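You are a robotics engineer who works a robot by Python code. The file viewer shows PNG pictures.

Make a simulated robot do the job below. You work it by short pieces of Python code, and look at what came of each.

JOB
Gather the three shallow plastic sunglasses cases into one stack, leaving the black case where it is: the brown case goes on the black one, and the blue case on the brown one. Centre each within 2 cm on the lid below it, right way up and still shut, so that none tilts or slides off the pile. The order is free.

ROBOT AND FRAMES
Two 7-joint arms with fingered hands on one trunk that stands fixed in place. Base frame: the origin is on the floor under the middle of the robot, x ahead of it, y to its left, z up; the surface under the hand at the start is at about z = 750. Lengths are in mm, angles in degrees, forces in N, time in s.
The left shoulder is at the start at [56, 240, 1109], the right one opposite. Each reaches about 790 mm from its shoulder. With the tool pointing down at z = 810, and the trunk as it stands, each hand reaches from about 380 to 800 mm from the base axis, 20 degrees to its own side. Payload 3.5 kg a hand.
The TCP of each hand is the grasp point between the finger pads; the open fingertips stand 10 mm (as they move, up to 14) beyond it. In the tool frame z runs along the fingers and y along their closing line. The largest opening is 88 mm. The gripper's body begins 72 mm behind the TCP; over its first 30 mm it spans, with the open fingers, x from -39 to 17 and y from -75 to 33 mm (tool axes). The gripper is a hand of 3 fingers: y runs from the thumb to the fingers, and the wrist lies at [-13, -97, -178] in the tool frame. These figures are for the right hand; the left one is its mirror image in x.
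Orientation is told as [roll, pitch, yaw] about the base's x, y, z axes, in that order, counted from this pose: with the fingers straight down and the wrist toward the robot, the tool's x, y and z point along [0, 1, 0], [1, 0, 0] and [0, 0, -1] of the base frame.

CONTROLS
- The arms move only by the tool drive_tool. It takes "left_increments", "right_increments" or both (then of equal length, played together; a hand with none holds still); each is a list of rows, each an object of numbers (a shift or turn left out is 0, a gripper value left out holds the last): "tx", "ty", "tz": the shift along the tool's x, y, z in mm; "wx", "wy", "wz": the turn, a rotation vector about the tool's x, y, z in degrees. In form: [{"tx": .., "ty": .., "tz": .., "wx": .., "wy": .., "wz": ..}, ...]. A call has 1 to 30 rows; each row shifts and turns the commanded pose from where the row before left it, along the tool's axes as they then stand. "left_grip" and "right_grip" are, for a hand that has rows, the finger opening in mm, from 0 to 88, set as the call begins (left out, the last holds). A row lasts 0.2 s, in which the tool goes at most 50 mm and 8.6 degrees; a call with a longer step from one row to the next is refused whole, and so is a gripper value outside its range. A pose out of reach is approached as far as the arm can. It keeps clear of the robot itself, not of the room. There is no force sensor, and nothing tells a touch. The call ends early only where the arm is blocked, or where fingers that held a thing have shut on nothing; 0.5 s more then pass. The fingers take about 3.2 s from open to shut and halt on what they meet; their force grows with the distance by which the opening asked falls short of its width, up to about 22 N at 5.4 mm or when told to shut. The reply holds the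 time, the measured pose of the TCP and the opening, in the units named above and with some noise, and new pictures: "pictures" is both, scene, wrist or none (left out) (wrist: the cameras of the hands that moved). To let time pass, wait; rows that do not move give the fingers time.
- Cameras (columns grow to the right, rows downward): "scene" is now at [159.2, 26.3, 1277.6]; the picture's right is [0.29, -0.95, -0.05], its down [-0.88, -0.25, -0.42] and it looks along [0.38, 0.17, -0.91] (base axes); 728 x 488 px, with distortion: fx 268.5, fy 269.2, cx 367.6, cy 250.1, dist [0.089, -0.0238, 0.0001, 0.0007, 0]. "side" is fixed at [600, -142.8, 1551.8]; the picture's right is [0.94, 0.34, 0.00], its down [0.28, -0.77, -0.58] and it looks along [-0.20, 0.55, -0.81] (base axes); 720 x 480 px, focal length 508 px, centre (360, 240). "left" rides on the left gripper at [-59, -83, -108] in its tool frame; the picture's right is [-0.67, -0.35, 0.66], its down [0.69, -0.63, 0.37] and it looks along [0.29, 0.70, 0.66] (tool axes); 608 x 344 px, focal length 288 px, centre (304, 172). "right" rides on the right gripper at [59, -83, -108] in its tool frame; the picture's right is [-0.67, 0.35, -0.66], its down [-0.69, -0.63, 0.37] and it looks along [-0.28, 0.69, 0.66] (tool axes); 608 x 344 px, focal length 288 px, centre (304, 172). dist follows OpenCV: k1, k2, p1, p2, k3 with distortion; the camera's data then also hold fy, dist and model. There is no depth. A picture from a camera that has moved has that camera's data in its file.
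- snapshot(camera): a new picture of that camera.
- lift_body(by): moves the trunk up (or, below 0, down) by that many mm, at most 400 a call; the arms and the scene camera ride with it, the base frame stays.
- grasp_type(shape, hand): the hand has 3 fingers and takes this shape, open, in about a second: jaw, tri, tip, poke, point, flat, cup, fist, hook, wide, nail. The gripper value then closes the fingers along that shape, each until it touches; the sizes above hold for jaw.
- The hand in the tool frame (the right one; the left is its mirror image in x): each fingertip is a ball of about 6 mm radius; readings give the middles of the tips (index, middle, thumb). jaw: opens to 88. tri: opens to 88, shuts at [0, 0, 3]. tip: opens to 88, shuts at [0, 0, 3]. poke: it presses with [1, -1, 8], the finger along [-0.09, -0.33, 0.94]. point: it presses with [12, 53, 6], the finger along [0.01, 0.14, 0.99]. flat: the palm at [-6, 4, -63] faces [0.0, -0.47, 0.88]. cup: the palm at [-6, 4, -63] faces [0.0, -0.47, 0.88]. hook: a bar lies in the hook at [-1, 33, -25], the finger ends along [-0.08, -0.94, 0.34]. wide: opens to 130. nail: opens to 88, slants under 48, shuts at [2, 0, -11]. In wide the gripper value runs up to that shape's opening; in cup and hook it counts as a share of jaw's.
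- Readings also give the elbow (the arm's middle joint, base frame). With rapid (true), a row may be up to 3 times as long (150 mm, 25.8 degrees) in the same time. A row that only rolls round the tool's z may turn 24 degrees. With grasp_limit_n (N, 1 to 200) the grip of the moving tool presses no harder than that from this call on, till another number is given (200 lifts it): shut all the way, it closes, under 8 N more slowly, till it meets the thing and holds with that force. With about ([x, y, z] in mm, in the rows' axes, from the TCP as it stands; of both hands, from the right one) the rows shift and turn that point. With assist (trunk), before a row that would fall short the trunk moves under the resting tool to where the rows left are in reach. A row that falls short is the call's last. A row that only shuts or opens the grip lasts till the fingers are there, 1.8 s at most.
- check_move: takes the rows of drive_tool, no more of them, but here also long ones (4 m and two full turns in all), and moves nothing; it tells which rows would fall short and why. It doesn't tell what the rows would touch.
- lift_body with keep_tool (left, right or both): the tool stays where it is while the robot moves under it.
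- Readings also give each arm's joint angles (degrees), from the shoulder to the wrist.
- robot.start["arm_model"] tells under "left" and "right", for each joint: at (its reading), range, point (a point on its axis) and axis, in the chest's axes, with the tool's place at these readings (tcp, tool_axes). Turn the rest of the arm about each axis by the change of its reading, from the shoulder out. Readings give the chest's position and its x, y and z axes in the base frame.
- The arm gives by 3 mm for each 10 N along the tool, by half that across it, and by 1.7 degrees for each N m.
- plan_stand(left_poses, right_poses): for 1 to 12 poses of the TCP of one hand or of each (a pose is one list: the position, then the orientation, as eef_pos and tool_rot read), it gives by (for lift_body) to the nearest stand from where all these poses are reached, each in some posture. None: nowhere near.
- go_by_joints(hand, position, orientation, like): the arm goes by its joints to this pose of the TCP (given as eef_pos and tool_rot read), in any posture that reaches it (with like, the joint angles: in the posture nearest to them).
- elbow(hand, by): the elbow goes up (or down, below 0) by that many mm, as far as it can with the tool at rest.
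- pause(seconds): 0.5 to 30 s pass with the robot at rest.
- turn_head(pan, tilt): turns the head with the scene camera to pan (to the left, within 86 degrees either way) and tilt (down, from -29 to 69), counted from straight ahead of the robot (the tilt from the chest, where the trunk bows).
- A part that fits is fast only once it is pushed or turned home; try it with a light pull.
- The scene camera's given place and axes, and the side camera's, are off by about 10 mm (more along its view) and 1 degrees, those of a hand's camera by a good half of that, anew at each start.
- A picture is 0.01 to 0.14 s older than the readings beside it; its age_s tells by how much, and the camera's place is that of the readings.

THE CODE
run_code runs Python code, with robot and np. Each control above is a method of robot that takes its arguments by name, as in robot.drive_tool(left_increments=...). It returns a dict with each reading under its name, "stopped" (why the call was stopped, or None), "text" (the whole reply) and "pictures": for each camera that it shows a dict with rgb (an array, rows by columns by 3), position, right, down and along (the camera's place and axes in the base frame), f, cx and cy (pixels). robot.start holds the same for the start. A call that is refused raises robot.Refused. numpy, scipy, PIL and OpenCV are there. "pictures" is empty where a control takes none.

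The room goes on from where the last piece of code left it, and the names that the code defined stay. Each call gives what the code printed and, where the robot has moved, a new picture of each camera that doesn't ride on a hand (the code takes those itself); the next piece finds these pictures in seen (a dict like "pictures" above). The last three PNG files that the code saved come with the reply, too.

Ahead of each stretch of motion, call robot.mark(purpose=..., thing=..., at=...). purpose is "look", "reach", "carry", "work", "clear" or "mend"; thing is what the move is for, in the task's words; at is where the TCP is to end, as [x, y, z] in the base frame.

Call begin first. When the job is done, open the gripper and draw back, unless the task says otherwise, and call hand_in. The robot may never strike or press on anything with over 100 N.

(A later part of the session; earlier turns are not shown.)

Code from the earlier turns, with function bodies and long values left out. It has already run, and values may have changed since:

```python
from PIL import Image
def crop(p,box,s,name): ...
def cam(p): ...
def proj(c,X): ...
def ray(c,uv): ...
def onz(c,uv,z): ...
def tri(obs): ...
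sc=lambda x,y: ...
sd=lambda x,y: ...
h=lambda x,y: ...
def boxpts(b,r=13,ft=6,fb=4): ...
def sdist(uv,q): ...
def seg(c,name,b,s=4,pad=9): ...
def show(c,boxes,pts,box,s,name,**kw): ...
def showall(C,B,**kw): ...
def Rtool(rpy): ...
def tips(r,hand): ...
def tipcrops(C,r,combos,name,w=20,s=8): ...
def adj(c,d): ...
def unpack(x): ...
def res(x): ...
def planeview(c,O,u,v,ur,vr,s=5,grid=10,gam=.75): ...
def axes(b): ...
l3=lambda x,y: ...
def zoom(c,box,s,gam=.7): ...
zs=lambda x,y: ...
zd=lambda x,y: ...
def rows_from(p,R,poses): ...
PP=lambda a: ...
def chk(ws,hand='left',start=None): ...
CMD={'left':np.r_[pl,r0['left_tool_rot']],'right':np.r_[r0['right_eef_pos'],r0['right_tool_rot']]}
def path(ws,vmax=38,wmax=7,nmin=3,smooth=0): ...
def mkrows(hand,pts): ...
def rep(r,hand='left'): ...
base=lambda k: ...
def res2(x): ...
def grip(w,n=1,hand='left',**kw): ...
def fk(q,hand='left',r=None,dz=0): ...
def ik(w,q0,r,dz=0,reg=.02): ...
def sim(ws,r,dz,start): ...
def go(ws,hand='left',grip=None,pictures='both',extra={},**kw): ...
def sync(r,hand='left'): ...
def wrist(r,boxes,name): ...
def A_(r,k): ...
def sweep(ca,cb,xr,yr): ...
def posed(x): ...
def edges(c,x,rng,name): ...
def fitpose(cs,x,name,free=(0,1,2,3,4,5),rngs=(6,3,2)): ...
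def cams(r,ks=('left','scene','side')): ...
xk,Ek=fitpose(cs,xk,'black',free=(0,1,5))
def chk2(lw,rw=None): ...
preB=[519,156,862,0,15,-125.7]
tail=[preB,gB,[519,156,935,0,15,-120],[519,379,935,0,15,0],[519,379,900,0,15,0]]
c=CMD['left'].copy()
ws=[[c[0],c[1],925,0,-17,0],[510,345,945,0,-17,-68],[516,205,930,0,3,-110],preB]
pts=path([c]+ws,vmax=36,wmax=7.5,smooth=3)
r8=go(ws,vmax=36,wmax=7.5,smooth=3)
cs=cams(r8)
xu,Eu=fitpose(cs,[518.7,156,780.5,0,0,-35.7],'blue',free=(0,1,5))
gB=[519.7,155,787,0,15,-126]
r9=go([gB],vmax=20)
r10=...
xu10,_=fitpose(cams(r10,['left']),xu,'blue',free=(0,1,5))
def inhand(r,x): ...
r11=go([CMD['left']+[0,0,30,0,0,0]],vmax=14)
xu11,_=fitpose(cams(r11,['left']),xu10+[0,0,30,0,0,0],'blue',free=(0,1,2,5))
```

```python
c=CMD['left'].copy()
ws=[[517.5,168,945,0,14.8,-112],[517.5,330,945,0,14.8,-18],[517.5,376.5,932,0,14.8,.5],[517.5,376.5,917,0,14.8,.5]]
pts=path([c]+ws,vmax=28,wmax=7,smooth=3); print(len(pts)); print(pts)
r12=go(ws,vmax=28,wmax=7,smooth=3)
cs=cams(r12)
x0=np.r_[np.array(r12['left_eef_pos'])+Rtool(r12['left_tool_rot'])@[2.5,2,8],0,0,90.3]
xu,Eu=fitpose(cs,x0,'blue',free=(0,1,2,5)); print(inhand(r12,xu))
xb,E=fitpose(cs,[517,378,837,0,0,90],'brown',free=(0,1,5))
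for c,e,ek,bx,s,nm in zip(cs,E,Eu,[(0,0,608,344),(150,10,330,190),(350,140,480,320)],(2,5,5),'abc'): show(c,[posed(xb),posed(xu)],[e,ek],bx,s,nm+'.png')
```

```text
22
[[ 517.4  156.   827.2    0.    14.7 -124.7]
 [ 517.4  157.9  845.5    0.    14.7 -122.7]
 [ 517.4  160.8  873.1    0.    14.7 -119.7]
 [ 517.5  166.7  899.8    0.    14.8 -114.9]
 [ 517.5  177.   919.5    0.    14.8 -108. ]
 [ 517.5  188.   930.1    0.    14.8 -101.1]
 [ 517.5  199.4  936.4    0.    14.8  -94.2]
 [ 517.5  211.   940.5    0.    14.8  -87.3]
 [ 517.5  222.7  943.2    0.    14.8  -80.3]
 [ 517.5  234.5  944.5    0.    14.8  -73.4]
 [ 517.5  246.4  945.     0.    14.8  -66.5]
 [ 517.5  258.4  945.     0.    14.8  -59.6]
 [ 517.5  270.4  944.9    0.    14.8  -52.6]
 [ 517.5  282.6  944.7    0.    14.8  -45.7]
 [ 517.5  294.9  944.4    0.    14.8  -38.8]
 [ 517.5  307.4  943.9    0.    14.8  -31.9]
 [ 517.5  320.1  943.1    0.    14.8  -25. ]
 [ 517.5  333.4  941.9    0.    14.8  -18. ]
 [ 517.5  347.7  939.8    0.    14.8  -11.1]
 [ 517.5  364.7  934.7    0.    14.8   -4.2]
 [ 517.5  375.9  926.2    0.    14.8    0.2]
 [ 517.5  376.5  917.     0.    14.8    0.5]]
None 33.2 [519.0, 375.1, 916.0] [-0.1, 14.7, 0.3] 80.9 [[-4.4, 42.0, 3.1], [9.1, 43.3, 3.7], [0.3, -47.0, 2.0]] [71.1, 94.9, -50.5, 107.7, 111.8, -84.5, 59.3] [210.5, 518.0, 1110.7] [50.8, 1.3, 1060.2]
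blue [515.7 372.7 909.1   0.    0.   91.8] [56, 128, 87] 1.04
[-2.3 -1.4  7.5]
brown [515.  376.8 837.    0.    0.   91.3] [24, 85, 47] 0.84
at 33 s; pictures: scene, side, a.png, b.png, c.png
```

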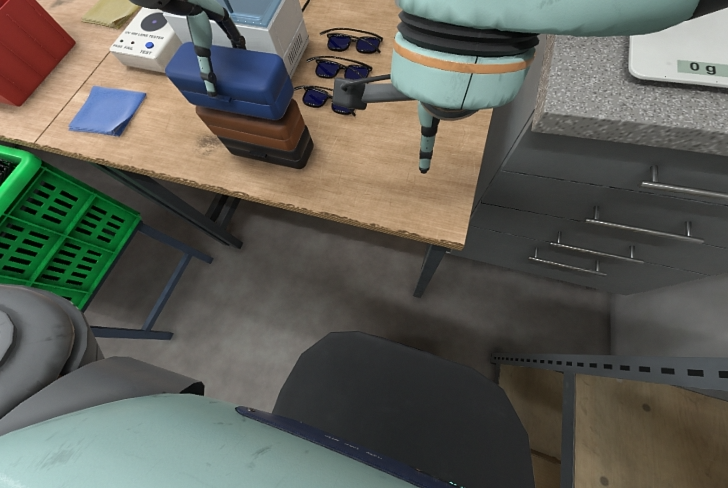

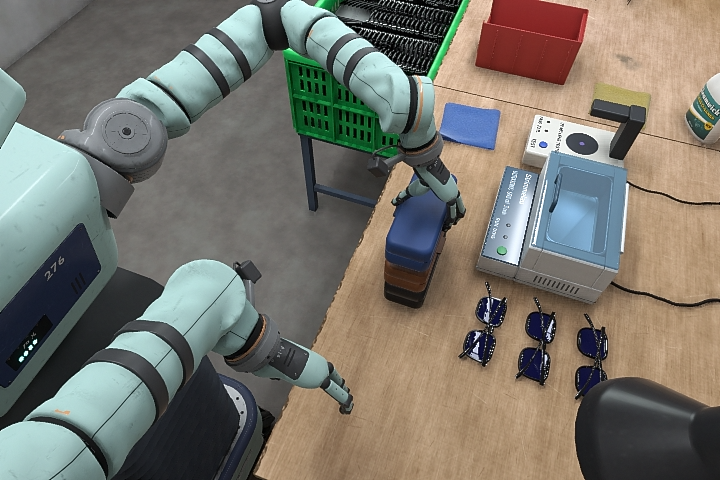

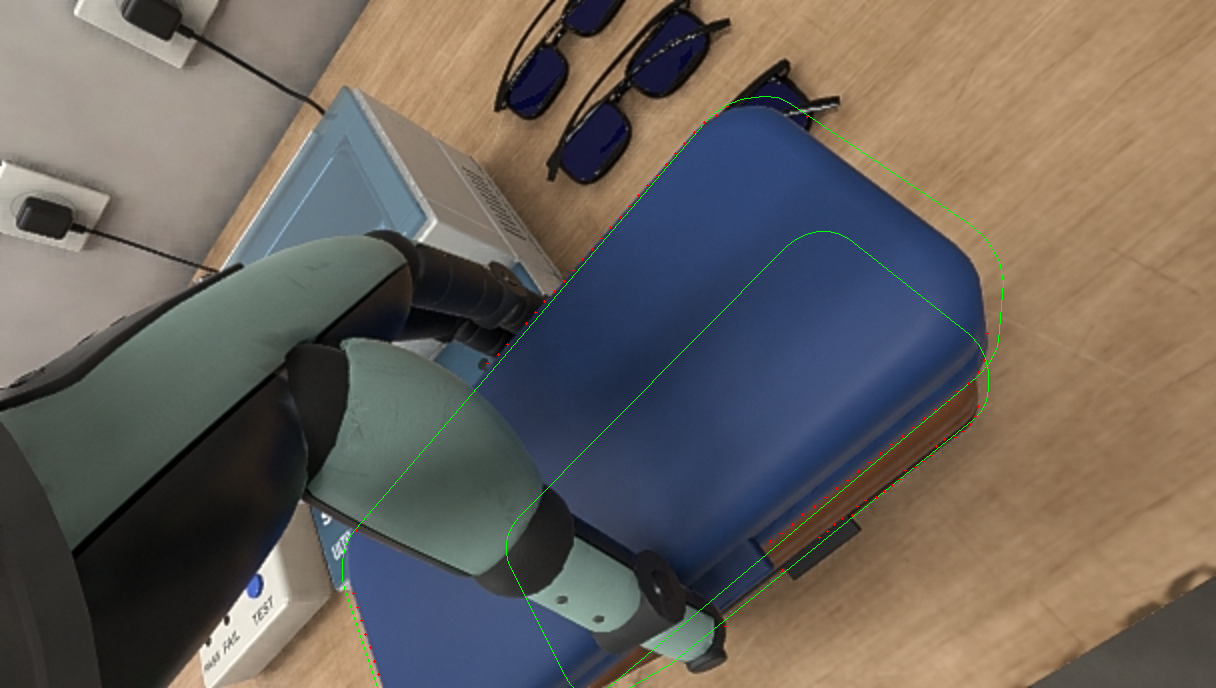

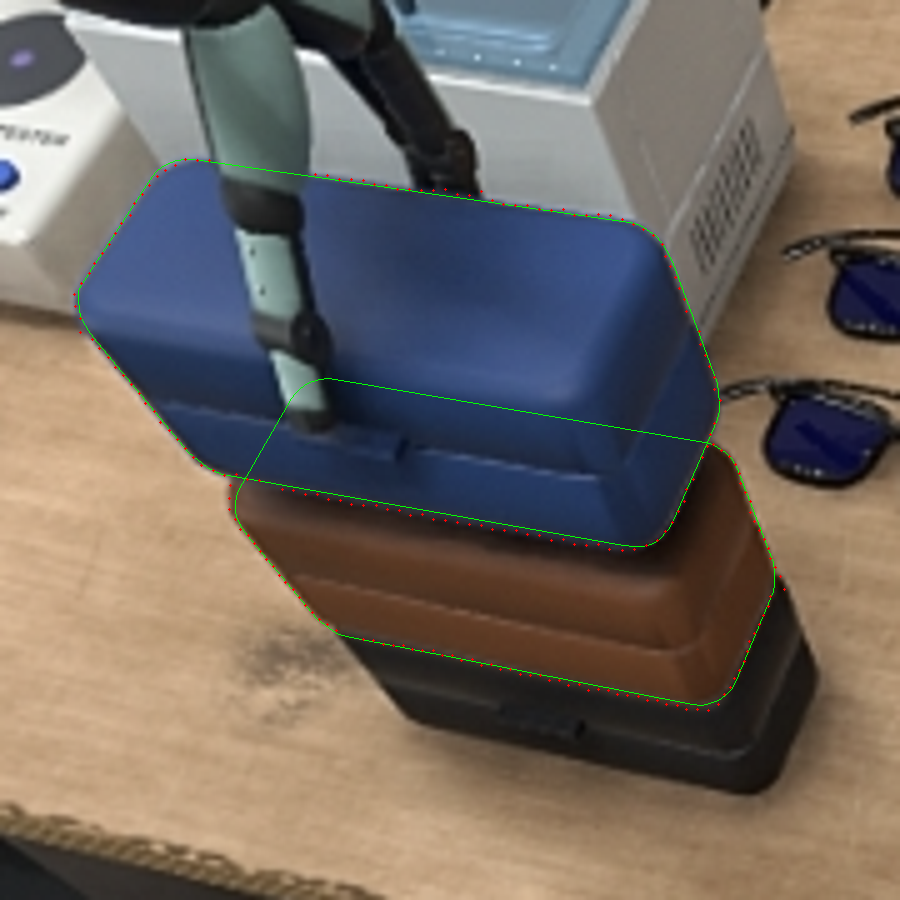

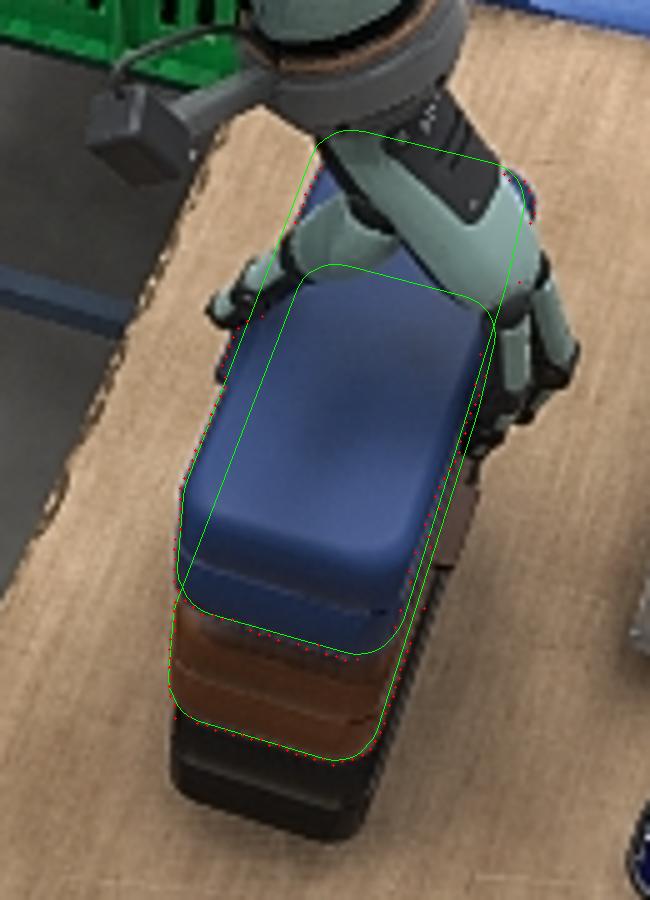

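```python
r13=go([CMD['left']+[0,2.5,-7,0,0,0],CMD['left']+[0,2.5,-16,0,0,0]],vmax=6)
cs=cams(r13)
xu,Eu=fitpose(cs[1:],xu+[0,2.5,-15,0,0,0],'blue',free=(0,1,2,5))
xb,E=fitpose(cs[1:],xb,'brown',free=(0,1,5))
for c,bx,s,nm in zip(cs,[(0,0,608,344),(150,10,330,190),(350,140,480,320)],(2,5,5),'abc'): show(c,[],[],bx,s,nm+'.png')
```

```text
None 34.5 [517.9, 377.1, 900.5] [-0.1, 14.6, 0.2] 80.9 [[-4.4, 42.0, 3.1], [9.1, 43.3, 3.7], [-0.3, -48.3, 1.5]] [69.0, 94.7, -50.9, 107.8, 109.5, -81.7, 58.3] [205.9, 518.6, 1108.1] [49.4, 2.4, 1060.7]
blue [514.8 375.6 894.9   0.    0.   91. ] [110, 87] 1.11
brown [514.6 376.8 837.    0.    0.   91.1] [78, 44] 0.58
at 34 s; pictures: scene, side, a.png, b.png, c.png
```

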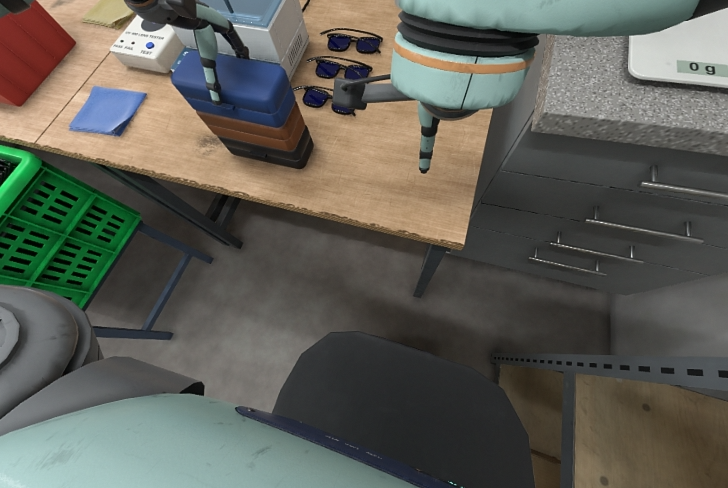

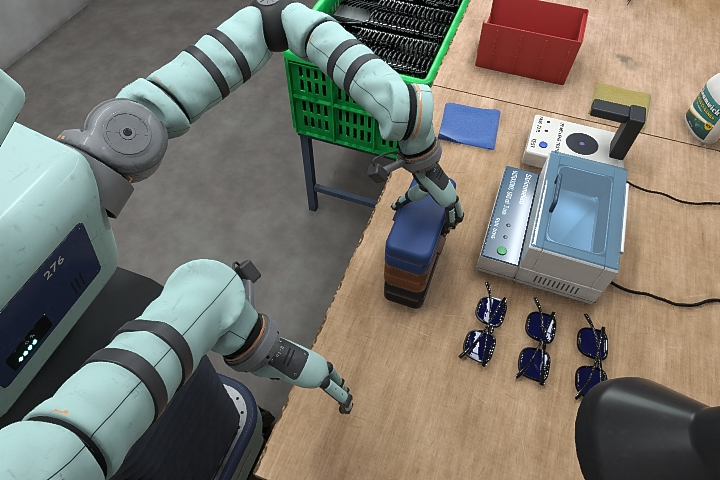

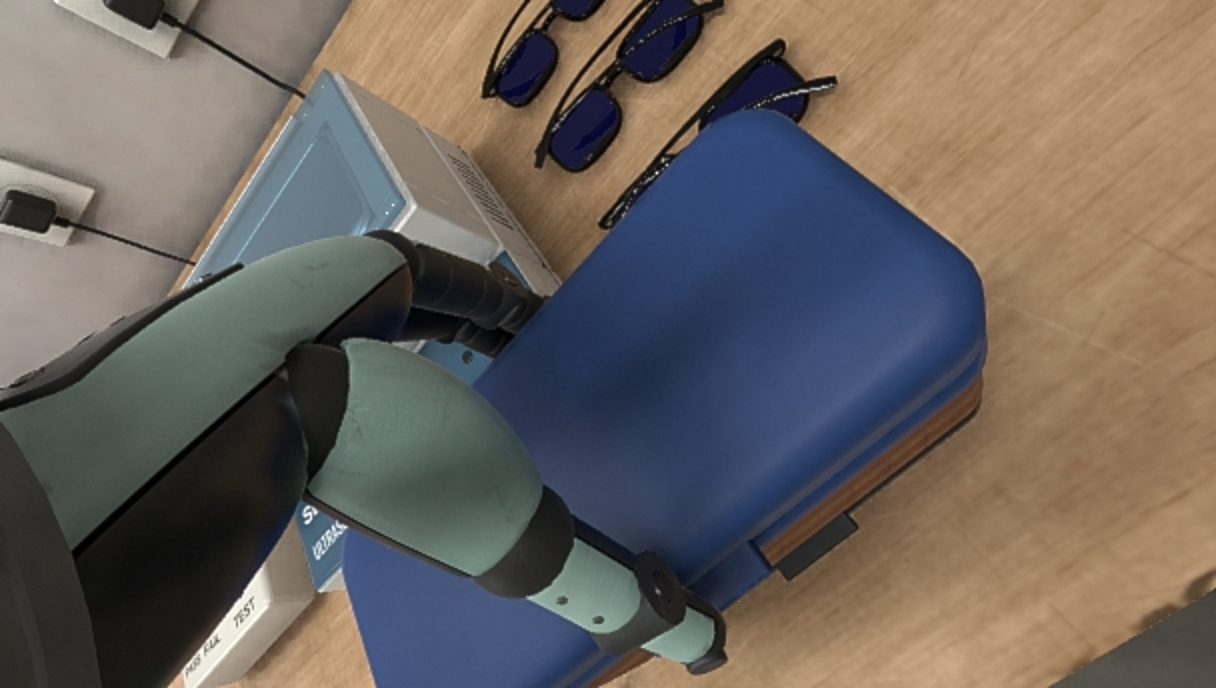

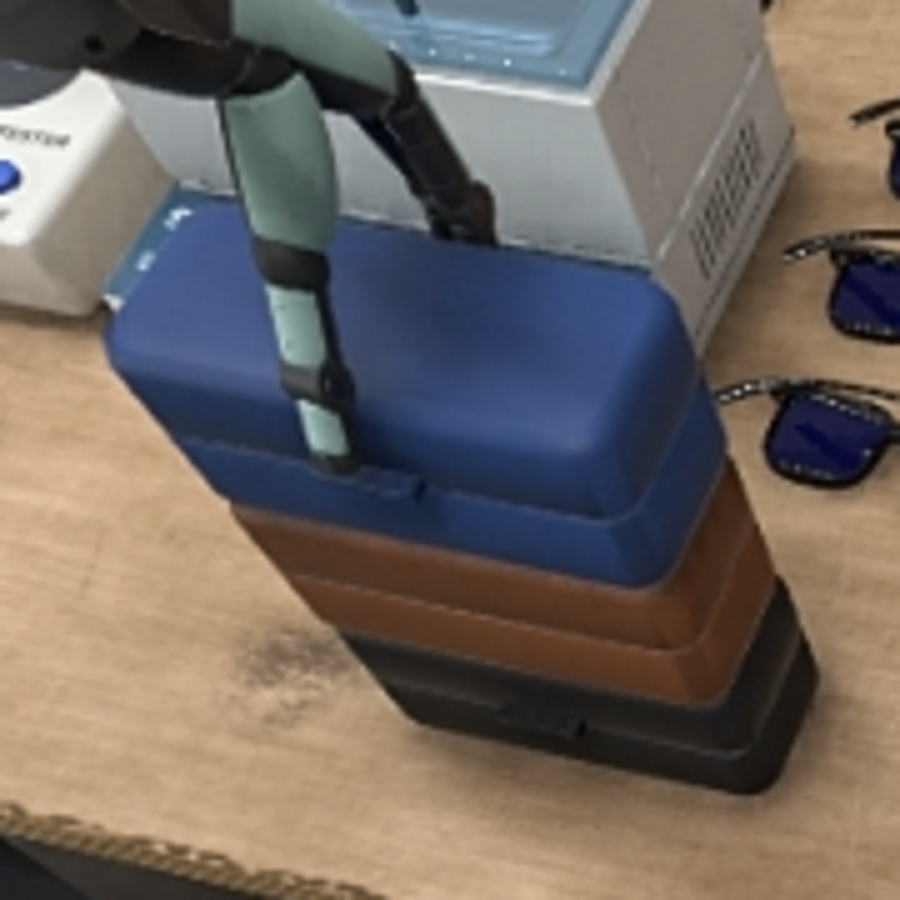

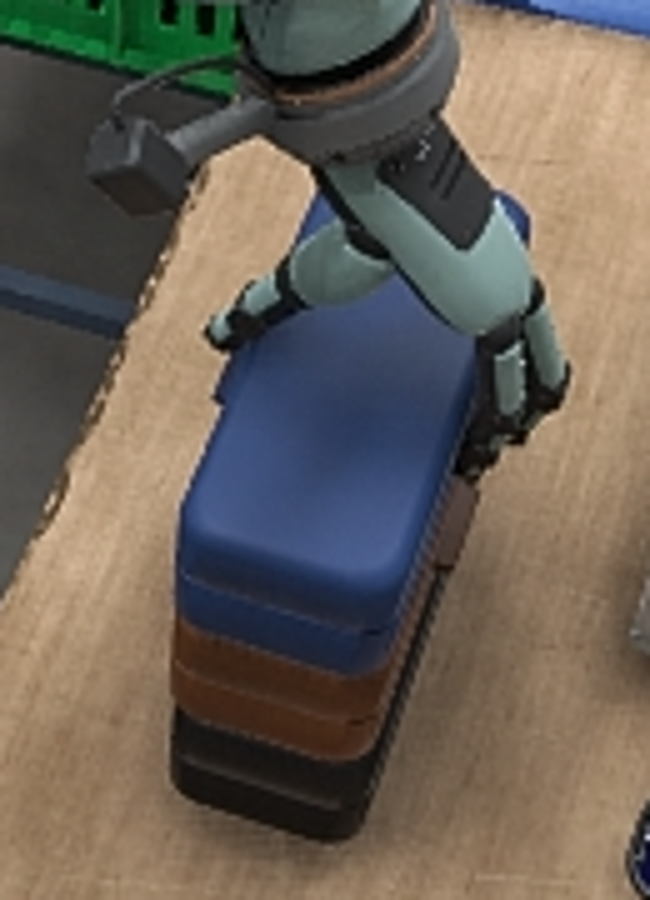

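```python
robot.mark(purpose='clear',thing='blue case',at=[440,420,1030])
r14=grip(104)
c=CMD['left'].copy()
if r14['left_grip_width']>100:
    r15=go([c+[0,0,100,0,0,0],[440,420,1030,0,3,0]],vmax=26,smooth=3)
    cs=cams(r15)
    xu,Eu=fitpose(cs,xu,'blue',free=(0,1,2,5))
    xb,E=fitpose(cs,xb,'brown',free=(0,1,5))
    xk,Ek=fitpose(cs,xk,'black',free=(0,1,5))
    for c,bx,s,nm in zip(cs,[(0,0,608,344),(150,10,330,190),(350,140,480,320)],(2,5,5),'abc'): show(c,[],[],bx,s,nm+'.png')
```

```text
None 36.0 [518.5, 377.8, 899.1] [-0.1, 14.7, 0.2] 104.1 [[-5.1, 57.7, -2.8], [9.1, 58.5, -0.7], [-0.4, -57.9, -3.4]] [68.9, 94.8, -50.9, 107.8, 109.5, -81.7, 58.3] [207.9, 517.2, 1107.4] [49.7, 2.5, 1060.6]
None 38.3 [441.8, 419.4, 1028.4] [0.0, 2.9, 0.2] 103.8 [[-5.1, 57.7, -2.8], [9.1, 58.5, -0.7], [-0.4, -57.9, -3.4]] [74.9, 125.7, -49.6, 119.6, 125.3, -69.1, 43.1] [69.6, 504.4, 1195.6] [49.2, 2.6, 1060.6]
blue [515.6 377.1 893.5   0.    0.   89.8] [113, 104, 135] 0.75
brown [514.8 377.2 837.    0.    0.   90.6] [61, 77, 47] 0.59
black [517.8 377.5 780.5   0.    0.   90.5] [55, 79, 53] 0.6
at 38 s; pictures: scene, side, a.png, b.png, c.png
```

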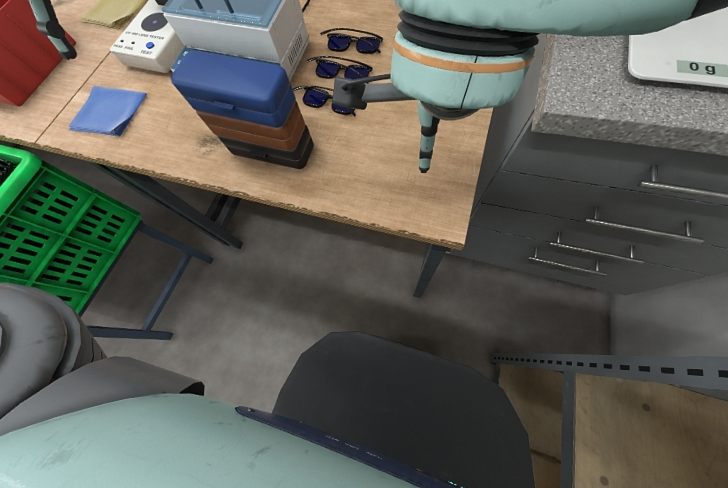

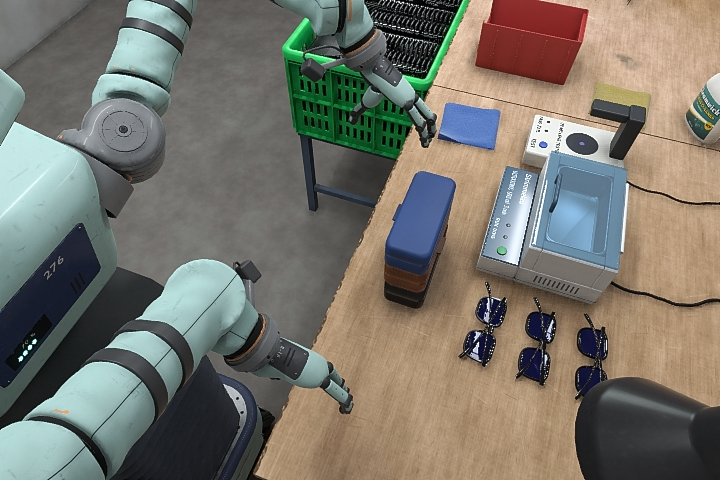

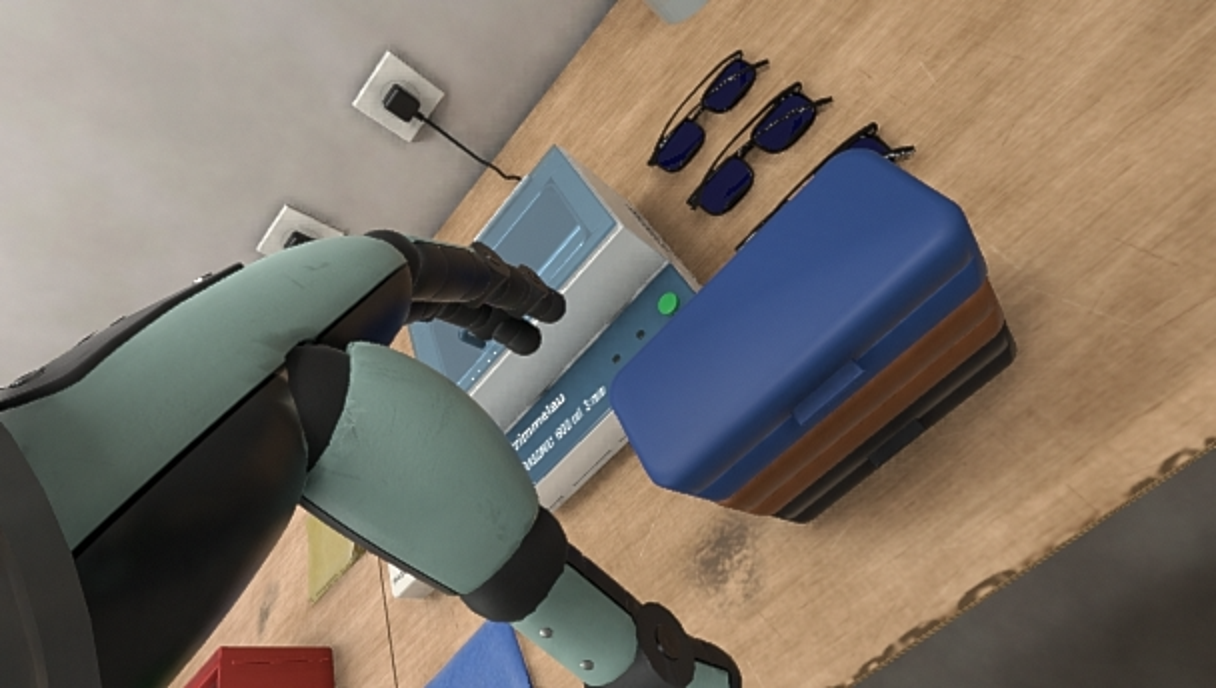

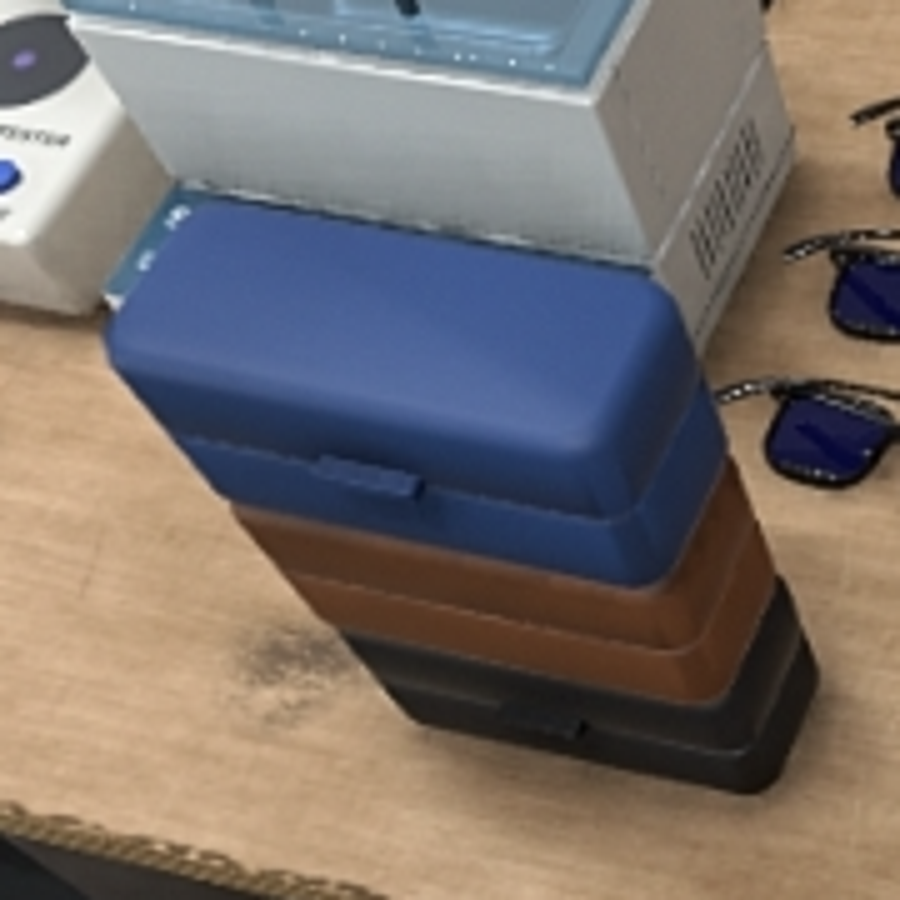

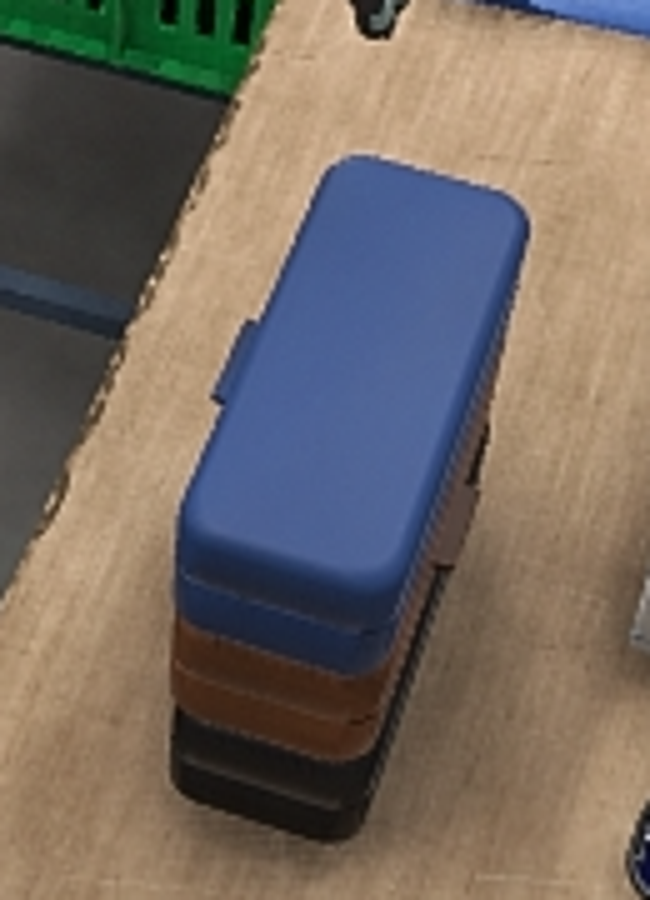

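Request:
hand_in()

```text
Handed in.
```

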